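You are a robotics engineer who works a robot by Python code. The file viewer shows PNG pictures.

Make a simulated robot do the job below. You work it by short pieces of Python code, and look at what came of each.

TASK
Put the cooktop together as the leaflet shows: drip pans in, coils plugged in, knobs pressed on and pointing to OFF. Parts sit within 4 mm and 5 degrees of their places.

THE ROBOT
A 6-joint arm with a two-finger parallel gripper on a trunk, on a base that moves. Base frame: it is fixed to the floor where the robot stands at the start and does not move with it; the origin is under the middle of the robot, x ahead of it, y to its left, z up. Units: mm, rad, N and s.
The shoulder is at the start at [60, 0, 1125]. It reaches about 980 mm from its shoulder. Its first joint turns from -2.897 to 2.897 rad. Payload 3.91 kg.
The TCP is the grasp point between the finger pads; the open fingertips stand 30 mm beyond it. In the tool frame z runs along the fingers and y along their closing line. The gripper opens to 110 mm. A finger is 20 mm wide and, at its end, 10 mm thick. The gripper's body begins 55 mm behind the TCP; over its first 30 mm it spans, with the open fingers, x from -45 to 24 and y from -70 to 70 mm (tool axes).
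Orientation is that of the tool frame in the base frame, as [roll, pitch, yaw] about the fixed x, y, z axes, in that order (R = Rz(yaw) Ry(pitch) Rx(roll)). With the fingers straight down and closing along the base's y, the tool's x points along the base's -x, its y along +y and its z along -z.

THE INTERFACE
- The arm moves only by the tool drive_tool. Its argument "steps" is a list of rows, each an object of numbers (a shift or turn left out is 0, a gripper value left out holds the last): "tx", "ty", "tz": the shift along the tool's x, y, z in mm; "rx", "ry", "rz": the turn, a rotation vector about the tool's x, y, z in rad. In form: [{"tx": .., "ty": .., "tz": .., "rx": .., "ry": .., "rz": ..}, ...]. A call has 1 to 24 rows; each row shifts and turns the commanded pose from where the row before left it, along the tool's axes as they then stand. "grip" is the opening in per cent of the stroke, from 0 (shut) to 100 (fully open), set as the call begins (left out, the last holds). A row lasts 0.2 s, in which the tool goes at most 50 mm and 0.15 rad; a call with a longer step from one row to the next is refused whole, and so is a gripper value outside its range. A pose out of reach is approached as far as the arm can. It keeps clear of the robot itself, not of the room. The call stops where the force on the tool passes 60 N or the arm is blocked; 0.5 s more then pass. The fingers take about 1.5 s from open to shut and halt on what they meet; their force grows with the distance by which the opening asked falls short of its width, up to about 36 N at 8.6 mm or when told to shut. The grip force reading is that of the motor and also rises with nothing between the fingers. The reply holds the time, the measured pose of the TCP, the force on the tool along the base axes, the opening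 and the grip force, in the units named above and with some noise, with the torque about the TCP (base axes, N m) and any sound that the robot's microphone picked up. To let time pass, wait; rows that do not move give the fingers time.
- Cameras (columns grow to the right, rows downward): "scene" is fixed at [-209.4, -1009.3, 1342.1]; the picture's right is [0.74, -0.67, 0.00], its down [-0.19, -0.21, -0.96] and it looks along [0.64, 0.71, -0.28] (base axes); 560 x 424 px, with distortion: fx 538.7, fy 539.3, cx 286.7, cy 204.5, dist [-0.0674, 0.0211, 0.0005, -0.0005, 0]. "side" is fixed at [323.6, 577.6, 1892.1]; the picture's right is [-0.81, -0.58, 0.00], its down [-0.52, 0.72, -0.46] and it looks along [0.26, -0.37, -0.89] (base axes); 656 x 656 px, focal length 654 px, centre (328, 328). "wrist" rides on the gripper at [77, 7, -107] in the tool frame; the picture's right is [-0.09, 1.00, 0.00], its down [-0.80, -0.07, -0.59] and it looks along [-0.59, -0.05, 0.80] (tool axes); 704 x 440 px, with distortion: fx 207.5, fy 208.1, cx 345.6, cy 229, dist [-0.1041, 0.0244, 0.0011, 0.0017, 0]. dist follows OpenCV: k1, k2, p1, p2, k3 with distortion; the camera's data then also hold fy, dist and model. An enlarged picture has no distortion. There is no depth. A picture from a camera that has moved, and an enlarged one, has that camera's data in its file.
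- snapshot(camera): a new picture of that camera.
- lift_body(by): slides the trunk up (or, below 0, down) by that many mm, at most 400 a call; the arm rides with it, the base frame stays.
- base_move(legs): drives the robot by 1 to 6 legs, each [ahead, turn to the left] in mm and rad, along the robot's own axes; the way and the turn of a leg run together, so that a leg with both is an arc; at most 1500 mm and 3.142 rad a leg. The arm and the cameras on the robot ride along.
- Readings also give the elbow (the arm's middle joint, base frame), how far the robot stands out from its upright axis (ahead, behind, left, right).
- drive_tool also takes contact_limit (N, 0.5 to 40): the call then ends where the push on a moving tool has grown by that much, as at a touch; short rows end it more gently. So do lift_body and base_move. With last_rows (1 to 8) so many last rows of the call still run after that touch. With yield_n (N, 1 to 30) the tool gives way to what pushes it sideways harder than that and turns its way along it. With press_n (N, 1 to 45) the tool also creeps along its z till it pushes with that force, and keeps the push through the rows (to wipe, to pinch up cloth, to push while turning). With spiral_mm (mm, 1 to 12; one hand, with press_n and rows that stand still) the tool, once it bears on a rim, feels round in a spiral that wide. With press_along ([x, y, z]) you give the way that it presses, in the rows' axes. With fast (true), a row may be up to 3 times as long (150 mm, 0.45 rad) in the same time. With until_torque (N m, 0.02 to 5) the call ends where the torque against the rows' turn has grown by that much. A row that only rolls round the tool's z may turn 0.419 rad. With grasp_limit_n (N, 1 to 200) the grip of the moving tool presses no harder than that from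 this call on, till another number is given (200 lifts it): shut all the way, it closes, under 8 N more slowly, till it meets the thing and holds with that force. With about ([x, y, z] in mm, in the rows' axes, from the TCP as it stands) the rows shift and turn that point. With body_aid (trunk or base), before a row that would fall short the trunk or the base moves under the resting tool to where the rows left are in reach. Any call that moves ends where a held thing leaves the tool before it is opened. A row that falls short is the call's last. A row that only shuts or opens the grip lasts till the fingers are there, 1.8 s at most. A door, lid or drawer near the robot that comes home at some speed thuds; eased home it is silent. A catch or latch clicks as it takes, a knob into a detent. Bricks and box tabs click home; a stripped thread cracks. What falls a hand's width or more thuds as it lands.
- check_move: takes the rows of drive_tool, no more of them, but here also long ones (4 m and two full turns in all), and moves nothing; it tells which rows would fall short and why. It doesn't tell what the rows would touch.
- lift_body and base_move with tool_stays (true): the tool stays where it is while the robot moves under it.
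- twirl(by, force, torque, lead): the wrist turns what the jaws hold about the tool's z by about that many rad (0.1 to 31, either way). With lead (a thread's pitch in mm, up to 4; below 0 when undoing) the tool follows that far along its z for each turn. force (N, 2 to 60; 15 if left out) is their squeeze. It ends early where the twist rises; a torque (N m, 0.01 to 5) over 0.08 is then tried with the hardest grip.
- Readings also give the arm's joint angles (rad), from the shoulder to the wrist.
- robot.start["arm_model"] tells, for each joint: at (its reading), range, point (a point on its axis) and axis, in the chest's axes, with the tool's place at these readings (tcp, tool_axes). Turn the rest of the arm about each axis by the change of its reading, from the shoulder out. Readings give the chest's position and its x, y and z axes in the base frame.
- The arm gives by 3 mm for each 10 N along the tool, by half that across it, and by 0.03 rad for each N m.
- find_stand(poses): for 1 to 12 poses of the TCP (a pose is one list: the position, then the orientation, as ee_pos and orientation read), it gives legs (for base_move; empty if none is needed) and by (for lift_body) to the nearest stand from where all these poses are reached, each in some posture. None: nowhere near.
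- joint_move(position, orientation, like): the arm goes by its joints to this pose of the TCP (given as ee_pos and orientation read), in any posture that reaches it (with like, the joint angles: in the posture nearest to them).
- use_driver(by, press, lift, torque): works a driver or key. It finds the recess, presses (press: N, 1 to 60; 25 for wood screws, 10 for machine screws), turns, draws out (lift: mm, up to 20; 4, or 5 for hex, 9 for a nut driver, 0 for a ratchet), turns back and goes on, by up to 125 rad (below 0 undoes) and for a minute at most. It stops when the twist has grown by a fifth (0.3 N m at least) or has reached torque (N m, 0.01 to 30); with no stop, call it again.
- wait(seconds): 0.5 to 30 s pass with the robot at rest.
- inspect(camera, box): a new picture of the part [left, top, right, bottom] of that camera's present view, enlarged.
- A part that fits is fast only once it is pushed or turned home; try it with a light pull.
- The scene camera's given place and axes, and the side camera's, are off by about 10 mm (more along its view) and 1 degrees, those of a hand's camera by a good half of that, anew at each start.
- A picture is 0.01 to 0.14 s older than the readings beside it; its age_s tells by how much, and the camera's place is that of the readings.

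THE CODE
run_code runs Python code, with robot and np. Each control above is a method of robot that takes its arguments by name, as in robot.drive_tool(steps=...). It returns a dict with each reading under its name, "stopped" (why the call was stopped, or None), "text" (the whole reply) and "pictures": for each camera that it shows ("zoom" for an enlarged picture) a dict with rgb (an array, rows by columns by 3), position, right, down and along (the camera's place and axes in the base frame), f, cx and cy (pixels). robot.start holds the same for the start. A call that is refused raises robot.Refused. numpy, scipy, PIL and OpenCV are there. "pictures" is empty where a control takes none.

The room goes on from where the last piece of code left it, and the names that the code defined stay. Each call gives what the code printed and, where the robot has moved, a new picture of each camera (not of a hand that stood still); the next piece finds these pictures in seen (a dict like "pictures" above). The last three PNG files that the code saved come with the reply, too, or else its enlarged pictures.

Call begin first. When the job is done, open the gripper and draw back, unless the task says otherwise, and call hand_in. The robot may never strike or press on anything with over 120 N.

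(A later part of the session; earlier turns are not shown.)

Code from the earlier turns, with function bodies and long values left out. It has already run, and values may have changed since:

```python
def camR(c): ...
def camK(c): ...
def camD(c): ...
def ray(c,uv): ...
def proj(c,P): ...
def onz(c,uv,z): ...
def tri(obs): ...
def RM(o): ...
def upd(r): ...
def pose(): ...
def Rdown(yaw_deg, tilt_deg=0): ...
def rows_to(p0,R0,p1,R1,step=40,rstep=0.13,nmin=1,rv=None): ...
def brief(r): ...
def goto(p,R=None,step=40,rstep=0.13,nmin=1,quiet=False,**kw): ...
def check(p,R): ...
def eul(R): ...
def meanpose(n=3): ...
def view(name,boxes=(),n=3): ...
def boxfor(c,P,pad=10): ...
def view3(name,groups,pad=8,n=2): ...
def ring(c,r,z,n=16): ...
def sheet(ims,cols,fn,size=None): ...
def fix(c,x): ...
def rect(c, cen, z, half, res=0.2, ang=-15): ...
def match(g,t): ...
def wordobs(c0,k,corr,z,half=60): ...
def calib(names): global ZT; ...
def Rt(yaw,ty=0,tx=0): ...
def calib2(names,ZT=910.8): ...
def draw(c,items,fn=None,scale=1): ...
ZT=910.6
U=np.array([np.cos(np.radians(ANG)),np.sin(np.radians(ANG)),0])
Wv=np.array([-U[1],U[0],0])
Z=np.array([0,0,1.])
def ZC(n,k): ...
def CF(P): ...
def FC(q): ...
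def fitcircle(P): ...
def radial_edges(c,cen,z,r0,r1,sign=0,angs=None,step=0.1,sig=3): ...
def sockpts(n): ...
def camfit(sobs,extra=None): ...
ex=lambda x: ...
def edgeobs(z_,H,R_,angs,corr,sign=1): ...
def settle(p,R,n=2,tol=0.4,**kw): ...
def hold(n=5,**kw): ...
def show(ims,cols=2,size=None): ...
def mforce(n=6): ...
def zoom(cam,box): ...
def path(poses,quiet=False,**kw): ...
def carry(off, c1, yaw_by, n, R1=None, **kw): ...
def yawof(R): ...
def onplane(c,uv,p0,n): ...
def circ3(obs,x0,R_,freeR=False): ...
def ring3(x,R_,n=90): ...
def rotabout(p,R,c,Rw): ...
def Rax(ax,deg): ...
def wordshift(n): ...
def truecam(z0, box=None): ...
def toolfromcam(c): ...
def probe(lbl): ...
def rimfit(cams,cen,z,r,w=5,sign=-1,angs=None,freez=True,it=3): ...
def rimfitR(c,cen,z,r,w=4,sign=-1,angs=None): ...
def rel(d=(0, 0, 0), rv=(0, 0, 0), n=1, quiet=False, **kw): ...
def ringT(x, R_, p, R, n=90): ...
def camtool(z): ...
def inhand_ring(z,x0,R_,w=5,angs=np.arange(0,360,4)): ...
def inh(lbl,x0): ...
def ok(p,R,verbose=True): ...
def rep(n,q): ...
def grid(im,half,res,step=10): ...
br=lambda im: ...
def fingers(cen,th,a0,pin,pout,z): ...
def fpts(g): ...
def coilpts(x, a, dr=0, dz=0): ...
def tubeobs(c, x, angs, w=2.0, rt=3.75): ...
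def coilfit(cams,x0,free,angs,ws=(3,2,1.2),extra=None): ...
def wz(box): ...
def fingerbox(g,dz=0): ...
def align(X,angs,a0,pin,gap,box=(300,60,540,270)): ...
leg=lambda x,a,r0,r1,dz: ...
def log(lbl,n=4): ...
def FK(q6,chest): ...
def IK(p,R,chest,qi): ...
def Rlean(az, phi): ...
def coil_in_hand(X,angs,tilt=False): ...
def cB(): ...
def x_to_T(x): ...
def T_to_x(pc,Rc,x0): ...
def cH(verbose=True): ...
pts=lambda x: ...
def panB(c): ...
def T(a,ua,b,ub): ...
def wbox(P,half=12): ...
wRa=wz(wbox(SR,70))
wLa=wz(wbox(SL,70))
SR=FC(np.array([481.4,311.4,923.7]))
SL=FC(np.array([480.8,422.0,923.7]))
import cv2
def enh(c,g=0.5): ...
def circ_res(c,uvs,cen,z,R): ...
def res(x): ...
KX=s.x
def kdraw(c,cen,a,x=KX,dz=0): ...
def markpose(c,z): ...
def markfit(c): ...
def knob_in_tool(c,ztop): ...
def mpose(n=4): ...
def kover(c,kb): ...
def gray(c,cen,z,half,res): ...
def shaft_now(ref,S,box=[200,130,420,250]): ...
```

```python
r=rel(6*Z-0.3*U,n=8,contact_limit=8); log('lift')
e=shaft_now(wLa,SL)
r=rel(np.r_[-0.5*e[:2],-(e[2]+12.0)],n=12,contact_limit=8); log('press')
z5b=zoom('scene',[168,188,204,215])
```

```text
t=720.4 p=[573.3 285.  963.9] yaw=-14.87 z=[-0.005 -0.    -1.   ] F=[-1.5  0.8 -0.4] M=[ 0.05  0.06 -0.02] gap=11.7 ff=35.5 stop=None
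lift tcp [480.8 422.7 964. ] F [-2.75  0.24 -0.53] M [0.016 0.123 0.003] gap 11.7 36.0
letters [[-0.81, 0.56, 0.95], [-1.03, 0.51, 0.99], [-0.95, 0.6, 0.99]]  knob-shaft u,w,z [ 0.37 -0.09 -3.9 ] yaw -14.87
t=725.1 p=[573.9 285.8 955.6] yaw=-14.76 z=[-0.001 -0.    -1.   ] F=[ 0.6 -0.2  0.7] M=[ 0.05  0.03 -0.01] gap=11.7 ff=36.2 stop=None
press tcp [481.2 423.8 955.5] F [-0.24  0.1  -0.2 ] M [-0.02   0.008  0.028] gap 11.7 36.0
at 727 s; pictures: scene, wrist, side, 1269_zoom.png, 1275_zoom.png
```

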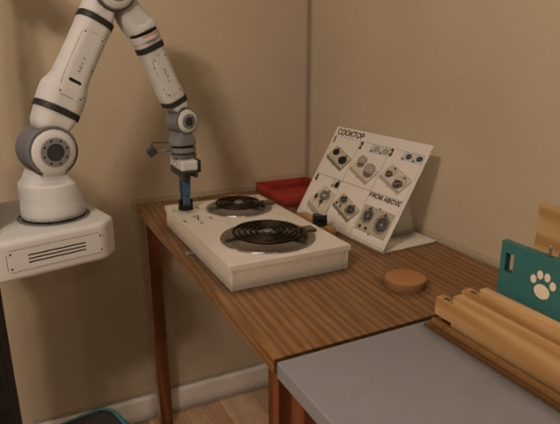

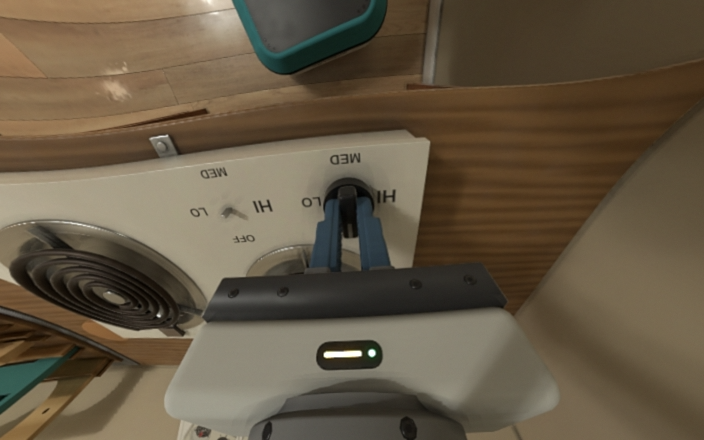

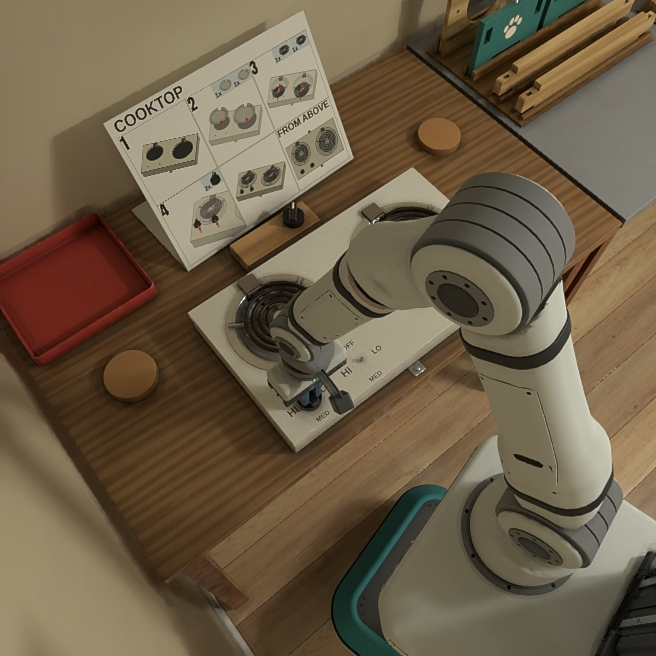

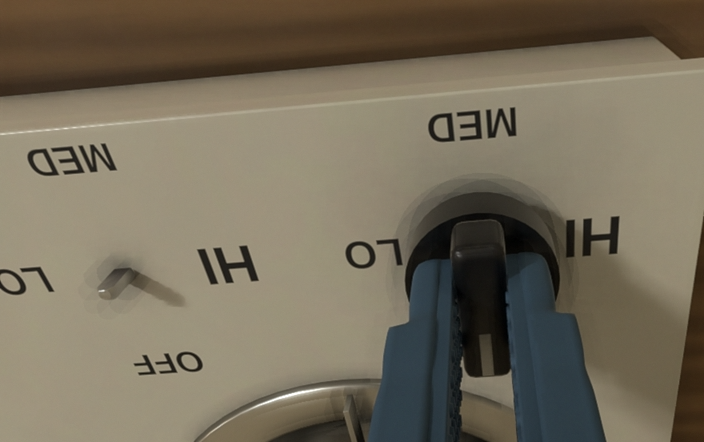

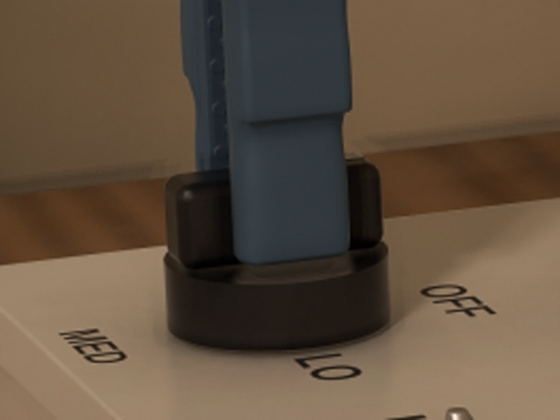

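```python
r=rel(-4.0*Z,n=10,contact_limit=12); log('press'); print(r['text'][-300:])
z5b=zoom('scene',[168,188,204,215])
```

```text
t=730.0 p=[573.5 285.9 955.5] yaw=-14.76 z=[-0.001 -0.001 -1.   ] F=[-1.6 -2.2  0.5] M=[-0.01 -0.02  0.02] gap=11.7 ff=35.9 stop=stopped in row 10: the force on the tool changed by as much as was asked; the commanded pose now lies on the row's line, as far along as the tool got
   !! heard: snap
press tcp [480.7 423.8 955.5] F [-1.15 -3.1   0.37] M [-0.03  -0.013  0.01 ] gap 11.7 36.0
, 263.0]
chest position: [146.6, 281.7, 1124.0]
chest axes: [[0.9999, -0.0152, 0.0001], [0.0152, 0.9999, 0.0003], [-0.0001, -0.0002, 1.0]]
heard: snap
stopped in row 10: the force on the tool changed by as much as was asked; the commanded pose now lies on the row's line, as far along as the tool got
at 732 s; pictures: scene, wrist, side, 1282_zoom.png
```

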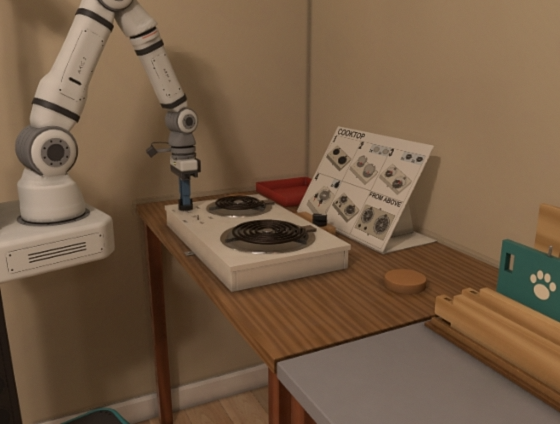

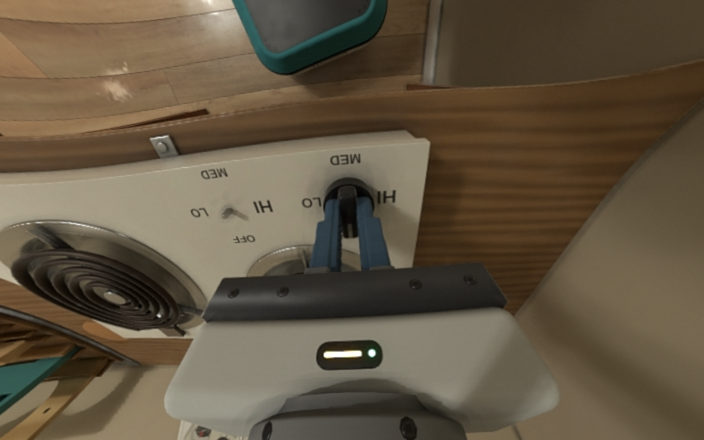

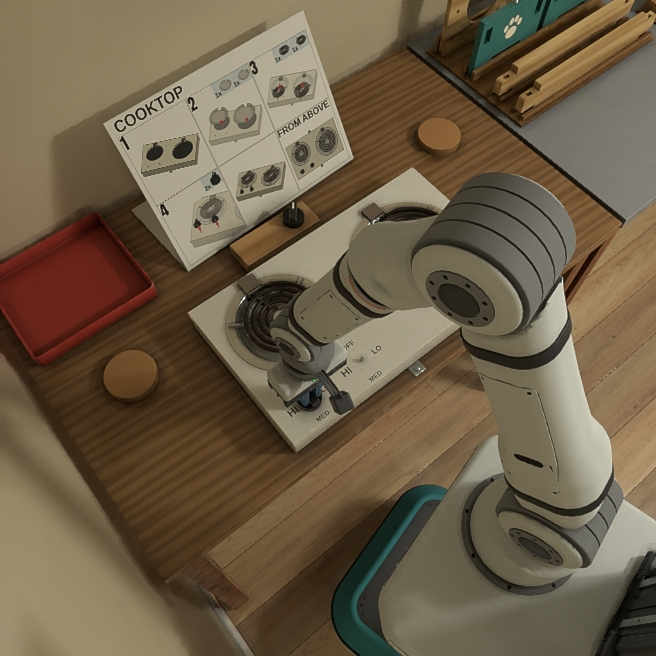

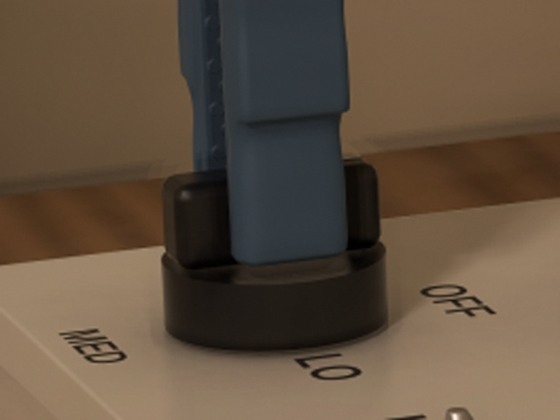

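```python
r=hold(6,grip=30)
r=rel(30*Z,n=6)
r=rel(45*Z,n=3)
cK=KX[2:4]+np.array([1.5,0.0])
r=goto(np.array([cK[0],cK[1],1030.]),Rdown(-53.8))
r=goto(np.array([cK[0],cK[1],965.]),Rdown(-53.8),step=20); r=hold(2)
k1=wz([312,155,382,220]); cen,a,t=knob_in_tool(k1,910.48)
z5b=zoom('scene',[168,188,204,215]); z4b=zoom('side',[280,325,390,435])
```

```text
t=733.7 p=[574.4 285.9 956.6] yaw=-14.76 z=[-0.001 -0.001 -1.   ] F=[0.1 1.  0.3] M=[ 0.03 -0.03  0.  ] gap=33.0 ff=0.0 stop=None
t=735.2 p=[573.4 284.1 985.9] yaw=-14.76 z=[ 0.001 -0.001 -1.   ] F=[-0.9 -0.8 -0.5] M=[ 0.    0.02 -0.02] gap=33.0 ff=0.0 stop=None
t=736.3 p=[ 573.2  284.6 1029.3] yaw=-14.76 z=[-0.001 -0.001 -1.   ] F=[-0.1  0.6 -0.2] M=[ 0.03 -0.01 -0.04] gap=33.0 ff=0.0 stop=None
t=739.0 p=[ 824.9    1.2 1033.3] yaw=-54.06 z=[ 0.001 -0.002 -1.   ] F=[ 0.  -0.3  0.3] M=[0.02 0.03 0.06] gap=33.0 ff=0.1 stop=None
t=740.4 p=[828.4   1.2 963.4] yaw=-54.12 z=[ 0.001 -0.003 -1.   ] F=[-0.5 -0.1  0.3] M=[ 0.02  0.01 -0.02] gap=33.0 ff=0.0 stop=None
t=740.8 p=[828.5   1.1 963.6] yaw=-54.12 z=[ 0.002 -0.002 -1.   ] F=[-0.3 -0.3  0.2] M=[0.   0.03 0.02] gap=33.0 ff=0.1 stop=None
centre [827.052   0.538] top in tool [ 0.55 -1.53 53.12] yaw -55.1 hand -54.12 L 13.56 3.01
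at 741 s; pictures: scene, wrist, side, 1290_zoom.png, 1291_zoom.png, 1292_zoom.png
```

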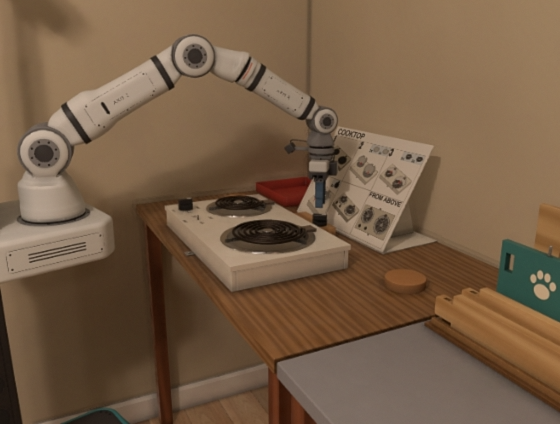

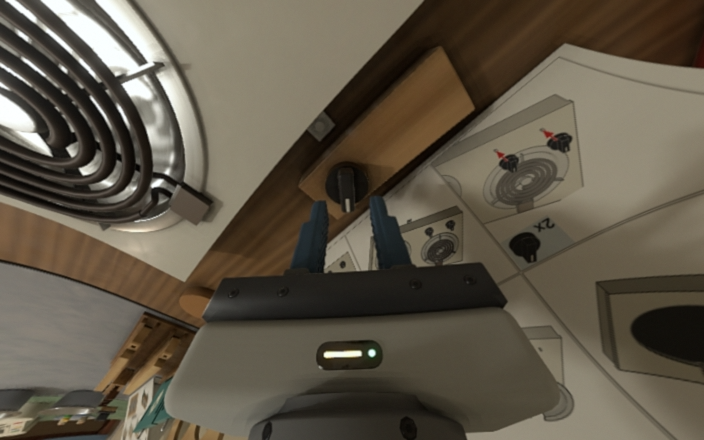

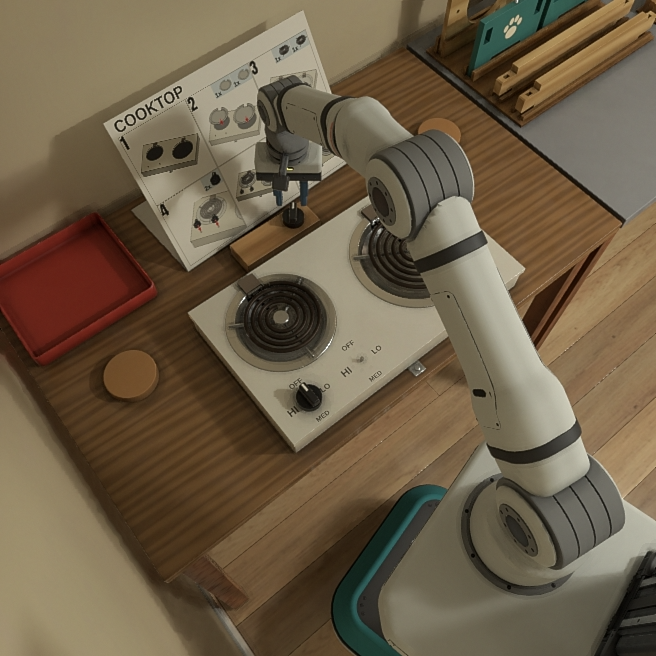

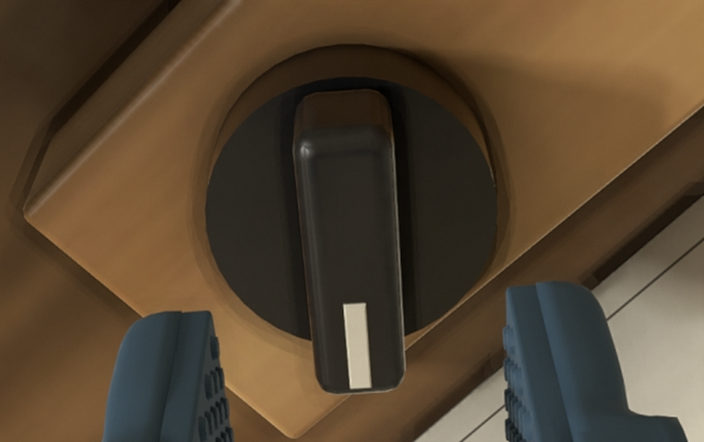

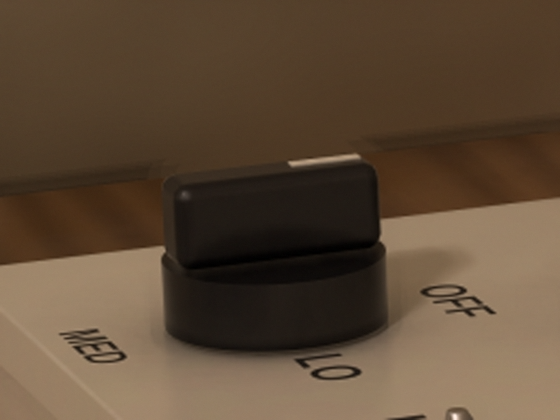

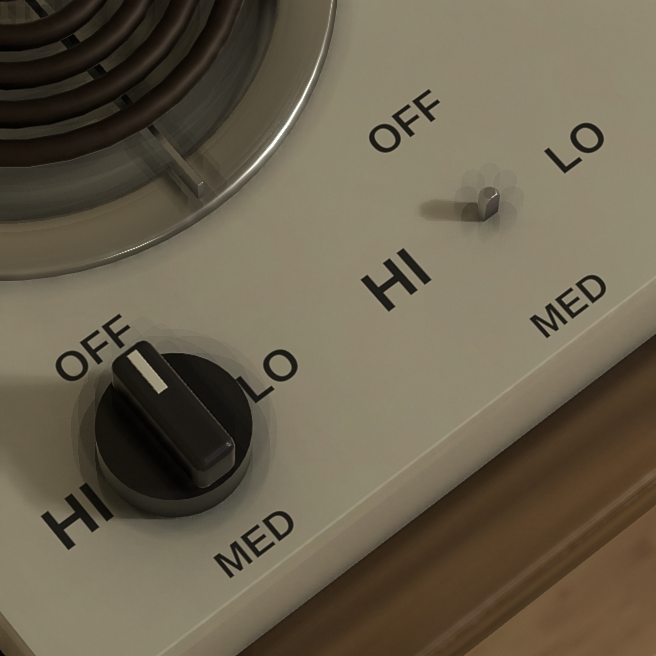

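```python
p,R=pose()
r=rel(np.r_[cen-p[:2],930-p[2]],rv=(0,0,np.radians(a-yawof(R))),n=10,contact_limit=4,grip=24)
log('low')
k4=wz([310,175,390,255]); cen,a,t=knob_in_tool(k4,910.48)
p,R=pose()
r=rel(np.r_[cen-p[:2],925.2-p[2]],rv=(0,0,np.radians(a-yawof(R))),n=5,contact_limit=3)
log('low')
k4=wz([310,175,390,255]); cen,a,t=knob_in_tool(k4,910.48)
z3b=zoom('scene',[285,190,345,235])
```

```text
t=743.2 p=[827.1   0.4 930.2] yaw=-54.58 z=[ 0.002 -0.003 -1.   ] F=[-0.1 -0.3 -0.6] M=[ 0.04 -0.03  0.01] gap=26.8 ff=0.1 stop=None
low tcp [799.2 212.9 930.2] F [-0.04 -0.24 -0.11] M [ 0.015  0.001 -0.012] gap 26.8 0.1
centre [826.451   1.554] top in tool [ 1.56  0.26 19.71] yaw -55.1 hand -54.58 L 13.38 2.9
t=746.5 p=[827.2   0.9 927. ] yaw=-55.15 z=[ 0.001 -0.    -1.   ] F=[0.6 0.5 0.8] M=[-0.05  0.    0.02] gap=26.8 ff=0.0 stop=None
low tcp [799.7 214.6 926.7] F [-0.01  0.09 -0.1 ] M [-0.002 -0.003  0.005] gap 26.8 0.0
centre [827.787   1.842] top in tool [ 0.17 -0.16 16.22] yaw -55.08 hand -55.15 L 13.48 2.92
at 748 s; pictures: scene, wrist, side, 1299_zoom.png, 1305_zoom.png, 1306_zoom.png
```

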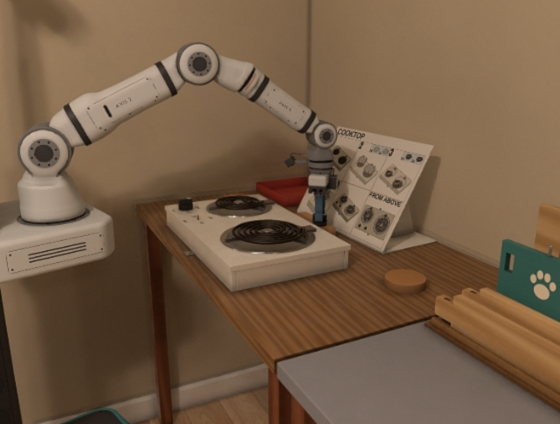

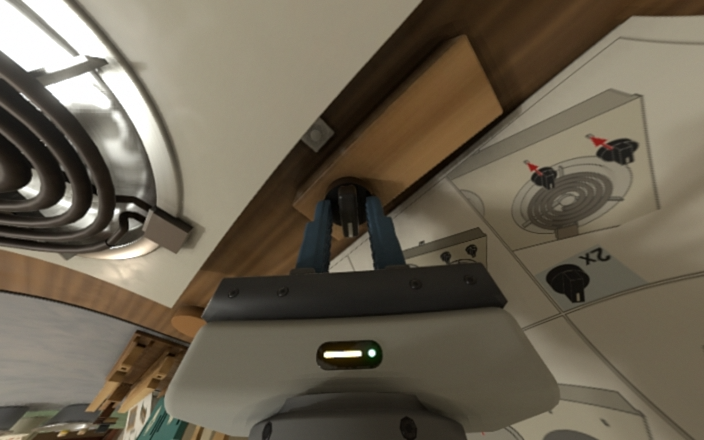

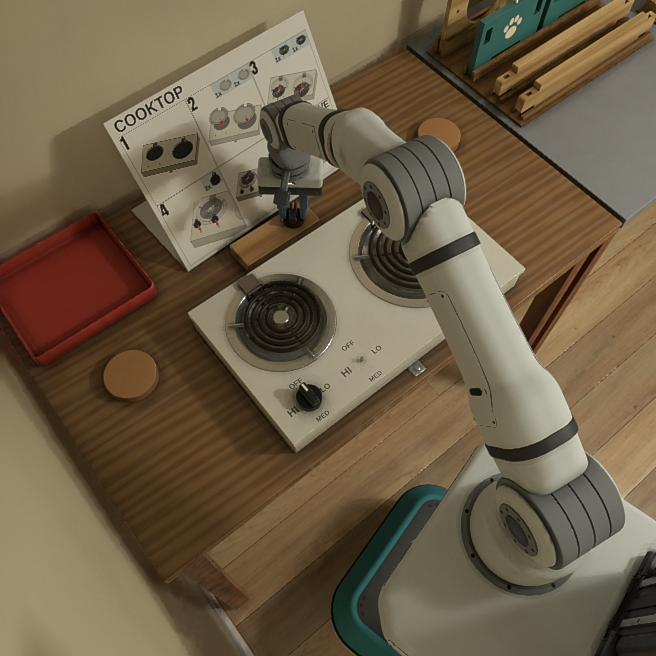

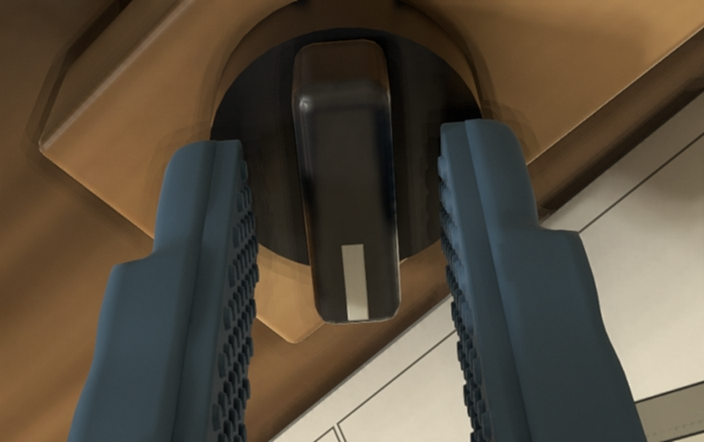

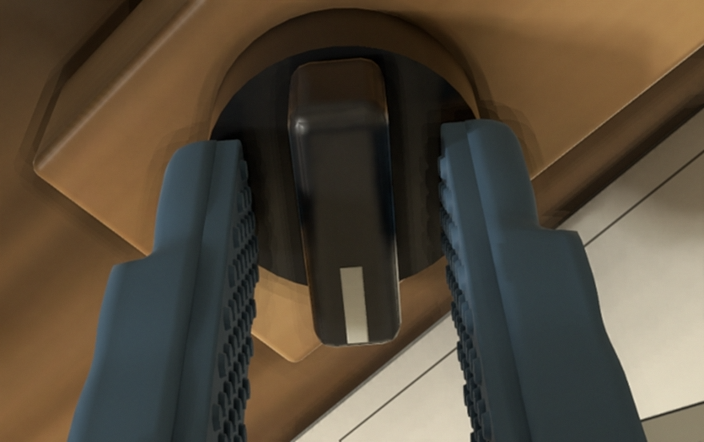

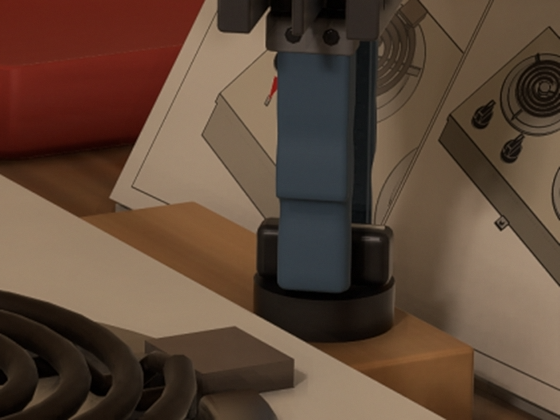

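```python
r=hold(6,grip=0); log('pinch')
k6=wz([310,175,390,255]); cen,a,t=knob_in_tool(k6,910.48)
kt=np.array([t[0],-0.2,t[2]+29.3]); print(kt)
r=rel(25*Z,n=8,contact_limit=10)
r=rel(50*Z,n=3)
r=goto(np.array([SR[0],SR[1],1005.]),Rdown(-14.9),step=25)
p,R=pose(); r=rel(np.r_[SR[:2]-p[:2],975-p[2]],n=5); r=hold(2)
h1=wz([310,165,390,245]); z5b=zoom('scene',[180,198,216,225])
def shaft_now(ref,S,box=[240,130,460,250]):
    c=wz(box)
    a1=cv2.cvtColor(rect(ref,S[:2],ZT,70,0.2,ang=-14.9)[0],cv2.COLOR_RGB2GRAY).astype(np.float32)
    a2=cv2.cvtColor(rect(c,S[:2],ZT,70,0.2,ang=-14.9)[0],cv2.COLOR_RGB2GRAY).astype(np.float32)
    ds=[]
    for (x0,y0,x1,y1) in ((138,310,205,390),(490,315,565,382),(280,497,418,553)):
        T_=a1[y0:y1,x0:x1]; m=25
        s=cv2.matchTemplate(a2[y0-m:y1+m,x0-m:x1+m],T_,cv2.TM_CCOEFF_NORMED)
        j,i=np.unravel_index(s.argmax(),s.shape)
        def sub(a,b,c_): return 0.5*(a-c_)/(a-2*b+c_)
        try: dx=i-m+sub(*s[j,i-1:i+2]); dy=j-m+sub(*s[j-1:j+2,i])
        except Exception: dx,dy=i-m,j-m
        ds.append((-dy*0.2,-dx*0.2,s.max()))
    ds=np.array(ds); good=ds[:,2]>0.8
    du,dw=ds[good,:2].mean(0) if good.any() else (np.nan,np.nan)
    Sn=S+du*U+dw*Wv
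    p,R=pose(); kb=p+R@kt; e=kb-Sn
    print('letters',np.round(ds,2).tolist(),' knob-shaft u,w,z',np.round([e@U,e@Wv,e[2]],2),'yaw',round(yawof(R),2))
    return e
e=shaft_now(wRa,SR)
```

```text
t=750.2 p=[826.9   1.2 926.4] yaw=-55.15 z=[ 0.001 -0.    -1.   ] F=[ 0.  -0.3  0.3] M=[-0.03 -0.03 -0.03] gap=11.7 ff=35.6 stop=None
pinch tcp [798.8 213.7 926.4] F [ 0.01  0.07 -0.02] M [-0.004  0.004 -0.005] gap 11.7 35.9
centre [855.096  28.088] top in tool [ 6.05 38.55 15.94] yaw -103.13 hand -55.15 L 20.03 4.58
[ 6.054 -0.2   45.237]
t=754.4 p=[826.8   1.3 948.8] yaw=-55.15 z=[ 0.001 -0.    -1.   ] F=[ 0.1  0.1 -0.3] M=[ 0.01 -0.01  0.  ] gap=11.7 ff=35.5 stop=None
t=755.4 p=[824.6   1.5 999.9] yaw=-55.15 z=[ 0.001 -0.    -1.   ] F=[-0.5  0.7 -0.3] M=[0.03 0.01 0.04] gap=11.7 ff=36.4 stop=None
t=758.6 p=[ 547.5  176.6 1004.9] yaw=-14.70 z=[-0.002 -0.001 -1.   ] F=[ 0.5 -1.  -0.3] M=[0.   0.03 0.03] gap=11.7 ff=35.6 stop=None
t=760.0 p=[545.8 178.1 975.5] yaw=-14.70 z=[-0.002  0.001 -1.   ] F=[ 0.1 -0.8 -0.6] M=[ 0.03 -0.03  0.  ] gap=11.7 ff=36.1 stop=None
t=760.4 p=[545.8 178.  975.7] yaw=-14.70 z=[-0.002  0.001 -1.   ] F=[ 0.7 -0.3 -0.6] M=[-0.01 -0.02  0.03] gap=11.7 ff=36.3 stop=None
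letters [[0.08, 0.65, 0.94], [0.19, 0.73, 0.99], [0.15, 0.62, 0.99]]  knob-shaft u,w,z [-6.    0.1   6.78] yaw -14.7
at 760 s; pictures: scene, wrist, side, 1319_zoom.png, 1320_zoom.png, 1321_zoom.png
```

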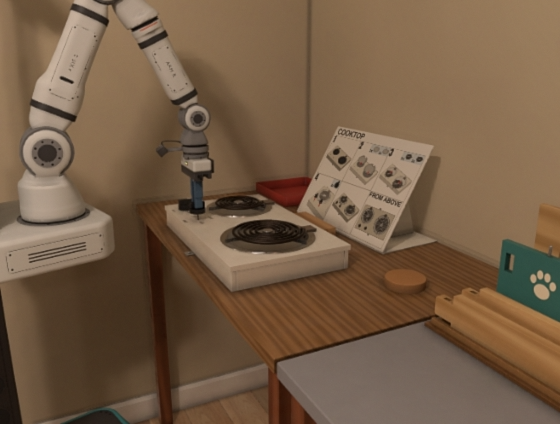

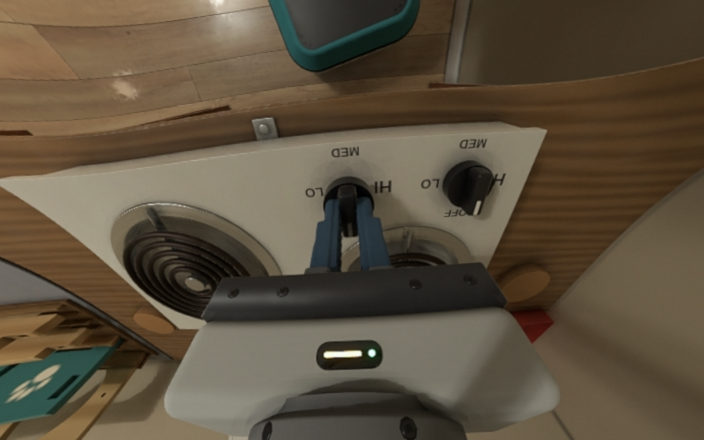

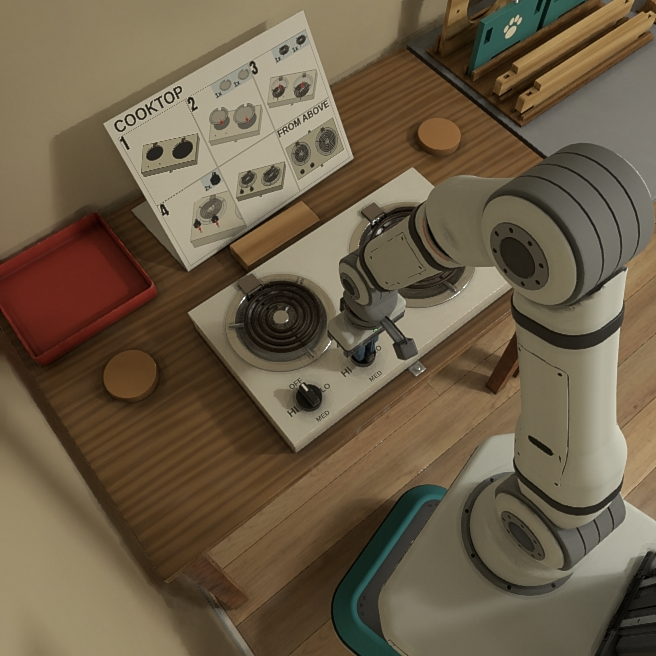

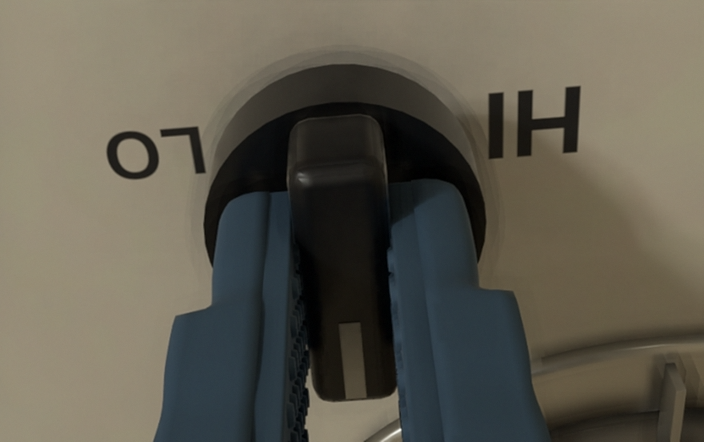

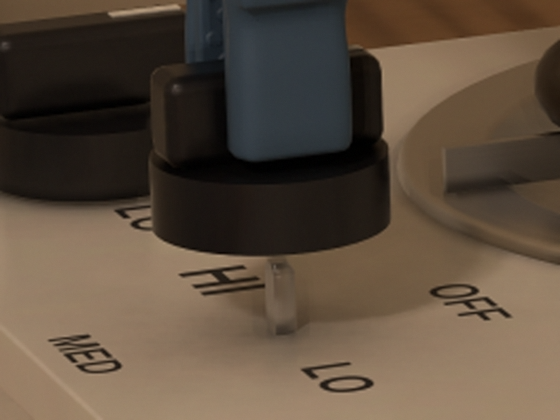

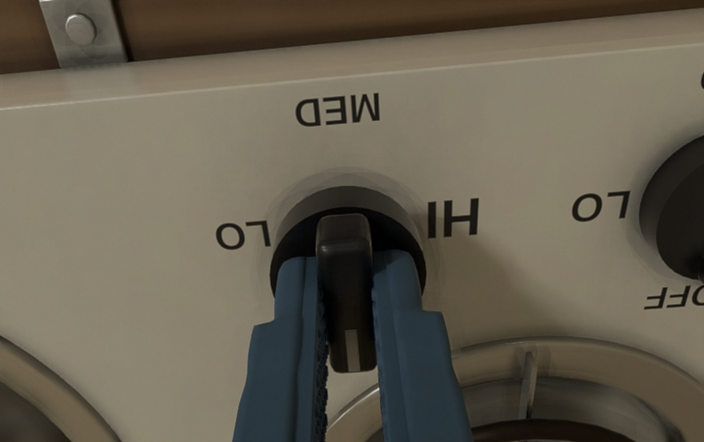

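```python
kt=np.array([0.55,-0.2,45.2])
e=shaft_now(wRa,SR)
r=rel(np.r_[-e[:2],-4.0],n=4,contact_limit=4)
e=shaft_now(wRa,SR)
r=rel(np.r_[-e[:2],-(e[2]+3.0)],n=8,contact_limit=4); log('in')
e=shaft_now(wRa,SR)
z5b=zoom('scene',[180,198,216,225])
```

```text
letters [[0.07, 0.65, 0.95], [0.19, 0.73, 0.99], [0.15, 0.62, 0.99]]  knob-shaft u,w,z [-0.5   0.12  6.8 ] yaw -14.7
t=761.5 p=[545.1 176.6 970.4] yaw=-14.70 z=[-0.004  0.002 -1.   ] F=[-0.1  0.   0.6] M=[-0.01 -0.03 -0.02] gap=11.7 ff=36.1 stop=None
letters [[-1.46, 0.02, 0.96], [-1.35, 0.19, 0.99], [-1.33, 0.03, 0.99]]  knob-shaft u,w,z [ 0.61 -0.83  1.5 ] yaw -14.7
t=763.5 p=[545.2 177.6 966.7] yaw=-14.70 z=[-0.001  0.003 -1.   ] F=[ 0.1  0.1 -1. ] M=[ 0.02  0.   -0.02] gap=11.7 ff=35.6 stop=None
in tcp [481.2 311.7 966.6] F [ 0.37  0.25 -0.22] M [ 0.003 -0.01  -0.012] gap 11.7 36.2
letters [[-0.43, 0.53, 0.95], [-0.37, 0.33, 0.99], [-0.52, 0.35, 0.98]]  knob-shaft u,w,z [-0.37 -0.17 -2.3 ] yaw -14.7
at 766 s; pictures: scene, wrist, side, 1325_zoom.png, 1331_zoom.png, 1332_zoom.png
```

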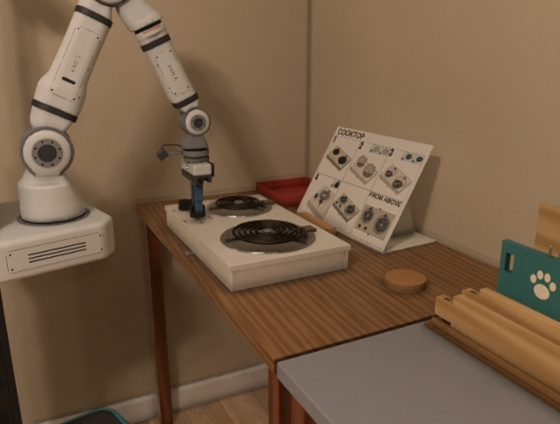

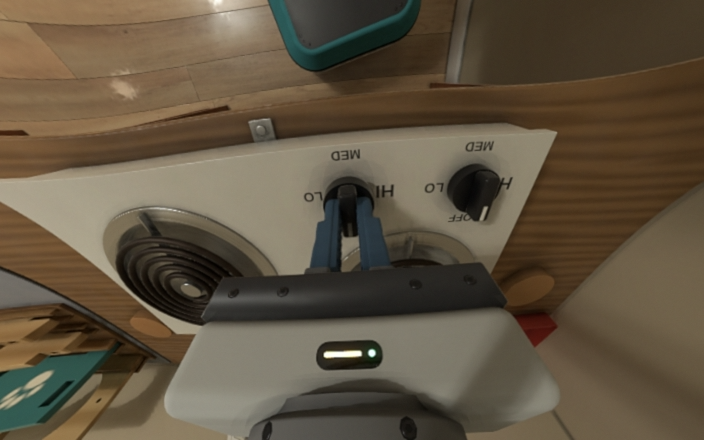

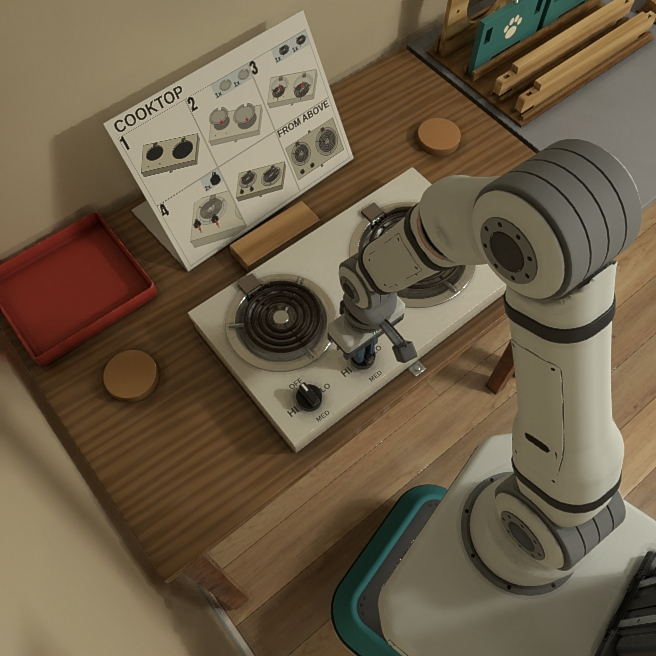

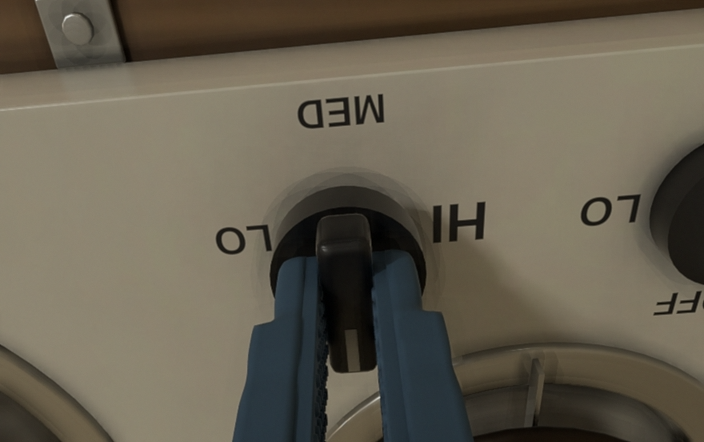

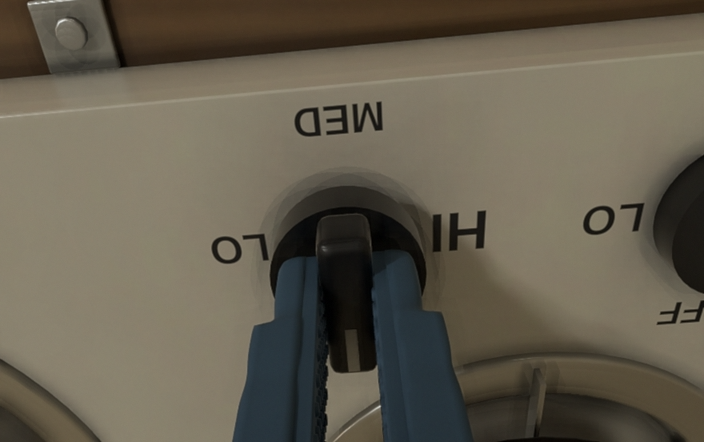

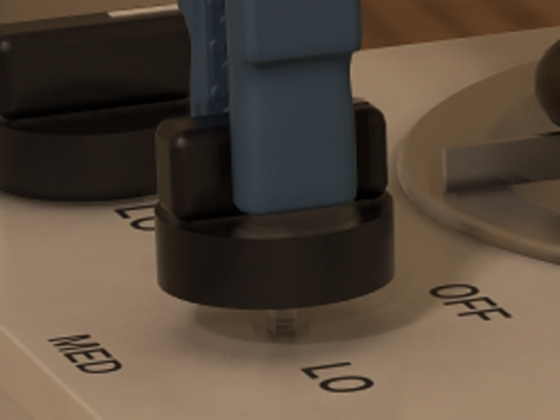

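```python
r=rel(-6.0*Z,n=8,contact_limit=8); log('6')
if not r['stopped'] and 'heard' not in r['text']:
    r=rel(-6.0*Z,n=12,contact_limit=10); log('6')
e=shaft_now(wRa,SR)
z5b=zoom('scene',[180,198,216,225])
```

```text
t=767.2 p=[545.6 178.8 961.6] yaw=-14.70 z=[ 0.     0.001 -1.   ] F=[ 0.6 -1.7  0.4] M=[-0.09 -0.05  0.03] gap=11.7 ff=36.4 stop=None
6 tcp [481.4 313.  961.3] F [ 2.18 -1.13  0.12] M [-0.064 -0.1    0.002] gap 11.7 36.2
t=772.0 p=[545.5 177.9 956.6] yaw=-14.82 z=[ 0.002 -0.002 -1.   ] F=[ 0.8 -1.1  3.5] M=[0.04 0.09 0.04] gap=11.7 ff=36.0 stop=None
   !! heard: snap
6 tcp [481.5 312.2 956.8] F [ 0.31 -0.01  5.26] M [0.001 0.026 0.002] gap 11.7 36.0
letters [[-0.36, 0.38, 0.96], [-0.29, 0.35, 0.98], [-0.35, 0.38, 0.99]]  knob-shaft u,w,z [  0.03   0.17 -12.1 ] yaw -14.82
at 774 s; pictures: scene, wrist, side, 1344_zoom.png, 1345_zoom.png
```

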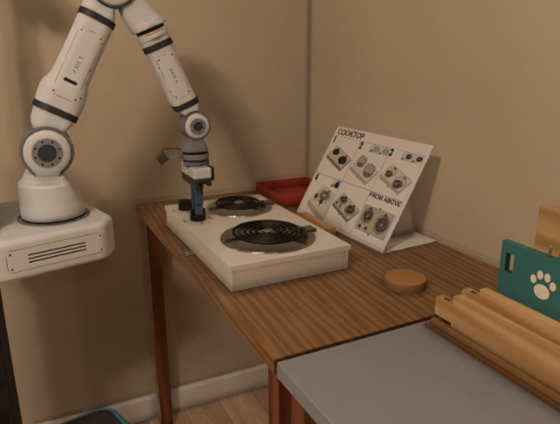

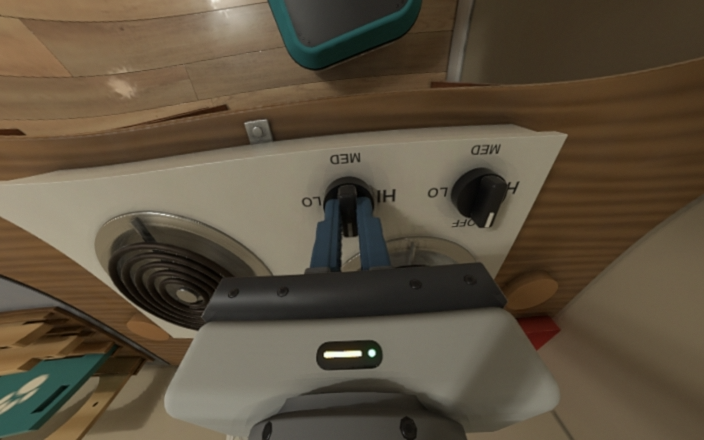

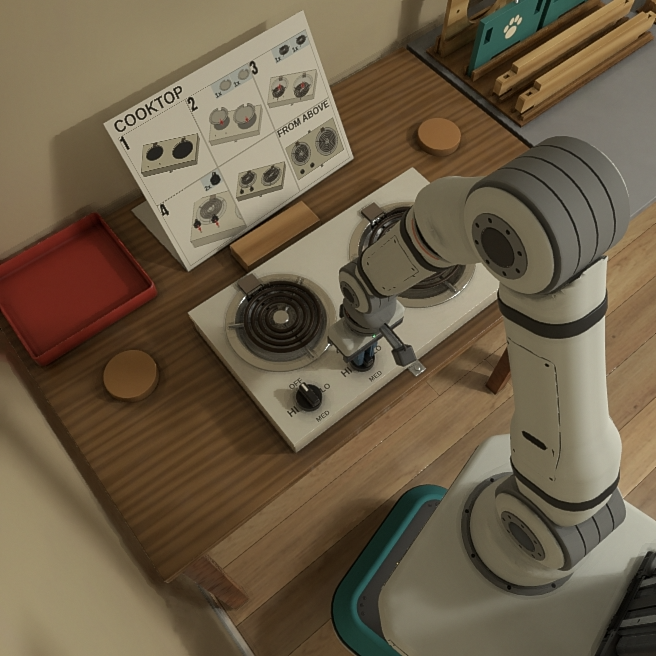

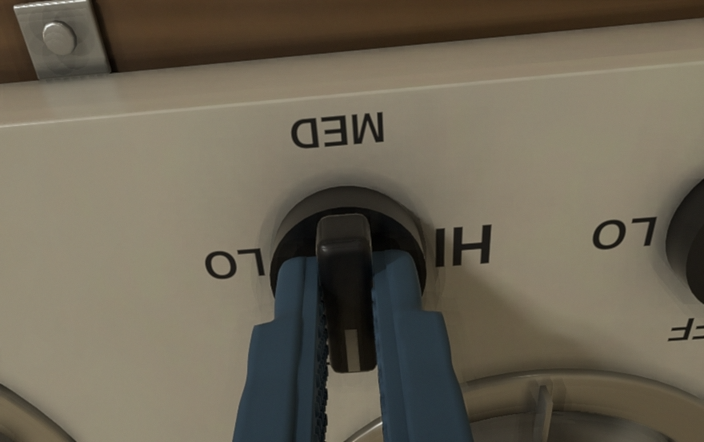

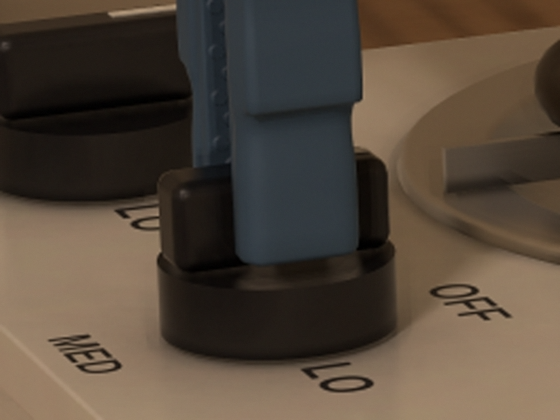

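```python
r=hold(6,grip=32)
r=rel(35*Z,n=6)
r=goto(FC(np.array([558,360,1020.])),Rdown(-14.9),step=20); r=hold(2)
v1=wz([220,40,480,200])
ms=markpose(v1,ZT+1+29.3)
for m,a,L,wd in ms:
    a=-14.9+((a+14.9+90)%180-90); d=np.array([np.cos(np.radians(a)),np.sin(np.radians(a))]); c=m-11.05*d
    print('knob',CF(np.r_[c,0])[:2],'angle from OFF',a+14.9,L,wd)
print(CF(SL),CF(SR))
im=rect(v1,FC(np.array([481,366.5,0.]))[:2],ZT+30.3,100,0.25,ang=-14.9)[0]
z5b=zoom('scene',[165,185,225,230])
show([im,z5b['rgb']],cols=2)
```

```text
t=776.2 p=[545.7 177.9 956.6] yaw=-14.82 z=[ 0.001 -0.002 -1.   ] F=[-0.6  0.3 -0.3] M=[-0.03 -0.01  0.  ] gap=34.5 ff=0.1 stop=None
t=777.9 p=[545.6 178.5 988.9] yaw=-14.82 z=[ 0.002 -0.002 -1.   ] F=[ 1.1 -0.8 -0.8] M=[ 0.03 -0.01  0.01] gap=34.5 ff=0.0 stop=None
t=779.3 p=[ 631.3  202.7 1021.8] yaw=-14.82 z=[ 0.001 -0.002 -1.   ] F=[ 0.5  0.1 -0.3] M=[-0.01  0.    0.03] gap=34.5 ff=0.0 stop=None
t=779.7 p=[ 631.3  202.9 1021.7] yaw=-14.82 z=[ 0.001 -0.002 -1.   ] F=[-0.9  0.5 -0.1] M=[ 0.    0.03 -0.03] gap=34.5 ff=0.1 stop=None
knob [480.985 421.535] angle from OFF -0.08194812713787769 13.733516523852428 3.3534131126460083
[480.8 422.  923.7] [481.4 311.4 923.7]
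at 780 s; pictures: scene, wrist, side, v070.png
```

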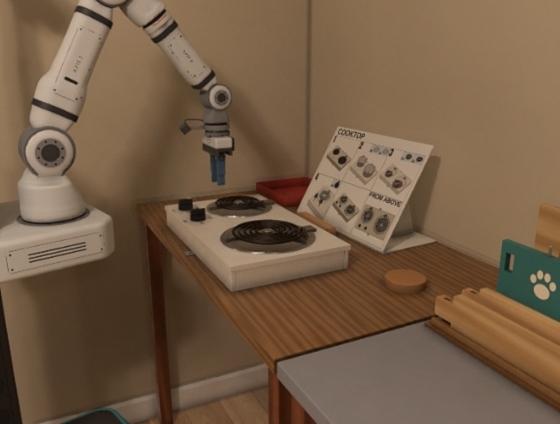

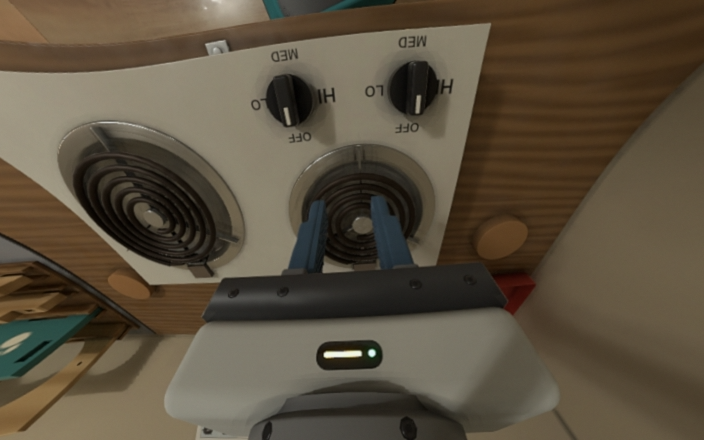

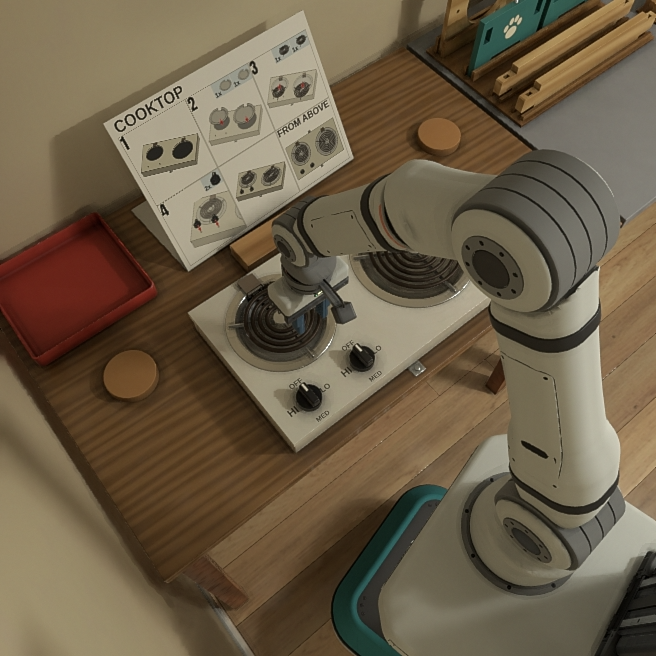

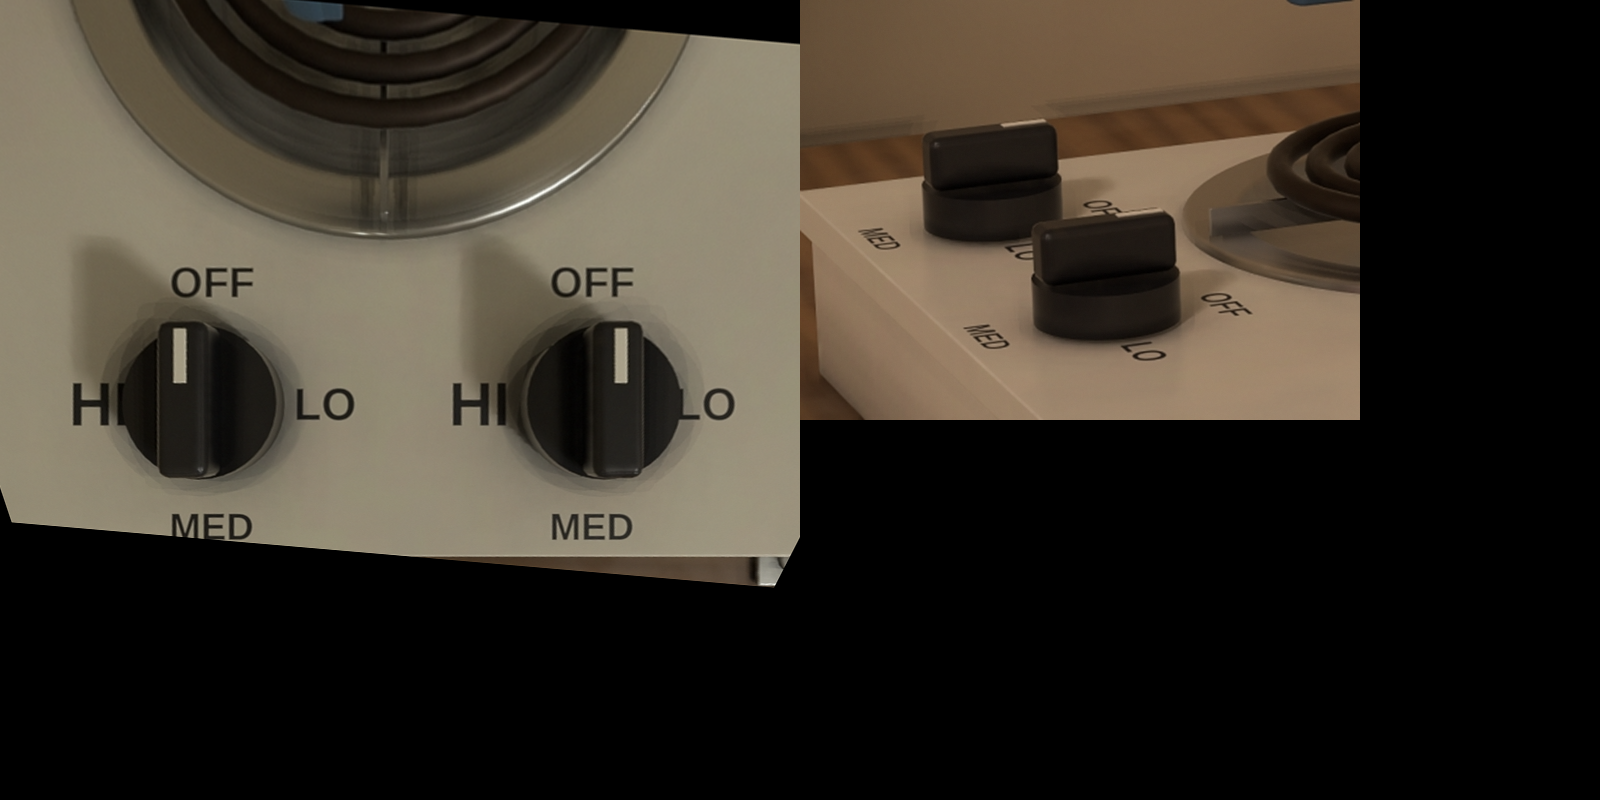

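```python
r=goto(np.array([560,203,1150.]),Rdown(-14.9),grip=100)
r=robot.base_move(legs=[[-170,0]]); upd(r); brief(r); print(r['robot x, y, heading'])
r=robot.wait(seconds=2); upd(r); print('heard' in r['text'])
f1=zoom('side',[180,140,540,460]); f2=zoom('scene',[155,170,365,300])
s0=robot.start['pictures']['side']['rgb']; s1=robot.snapshot(camera='side')['pictures']['side']['rgb']
show([s0,s1,f1['rgb'],f2['rgb']],cols=2)
```

```text
t=781.0 p=[ 559.5  206.  1150. ] yaw=-15.10 z=[ 0.001  0.012 -1.   ] F=[-0.3 -0.3 -0.2] M=[ 0.02 -0.01  0.  ] gap=109.9 ff=0.1 stop=None
t=783.1 p=[ 389.1  207.4 1150.6] yaw=-15.10 z=[-0.    0.01 -1.  ] F=[-0.1 -0.2 -0.4] M=[ 0.   -0.02  0.  ] gap=109.9 ff=0.0 stop=None
[-19.6, 283.5, -0.017]
False
at 785 s; pictures: scene, wrist, side, v071.png
```

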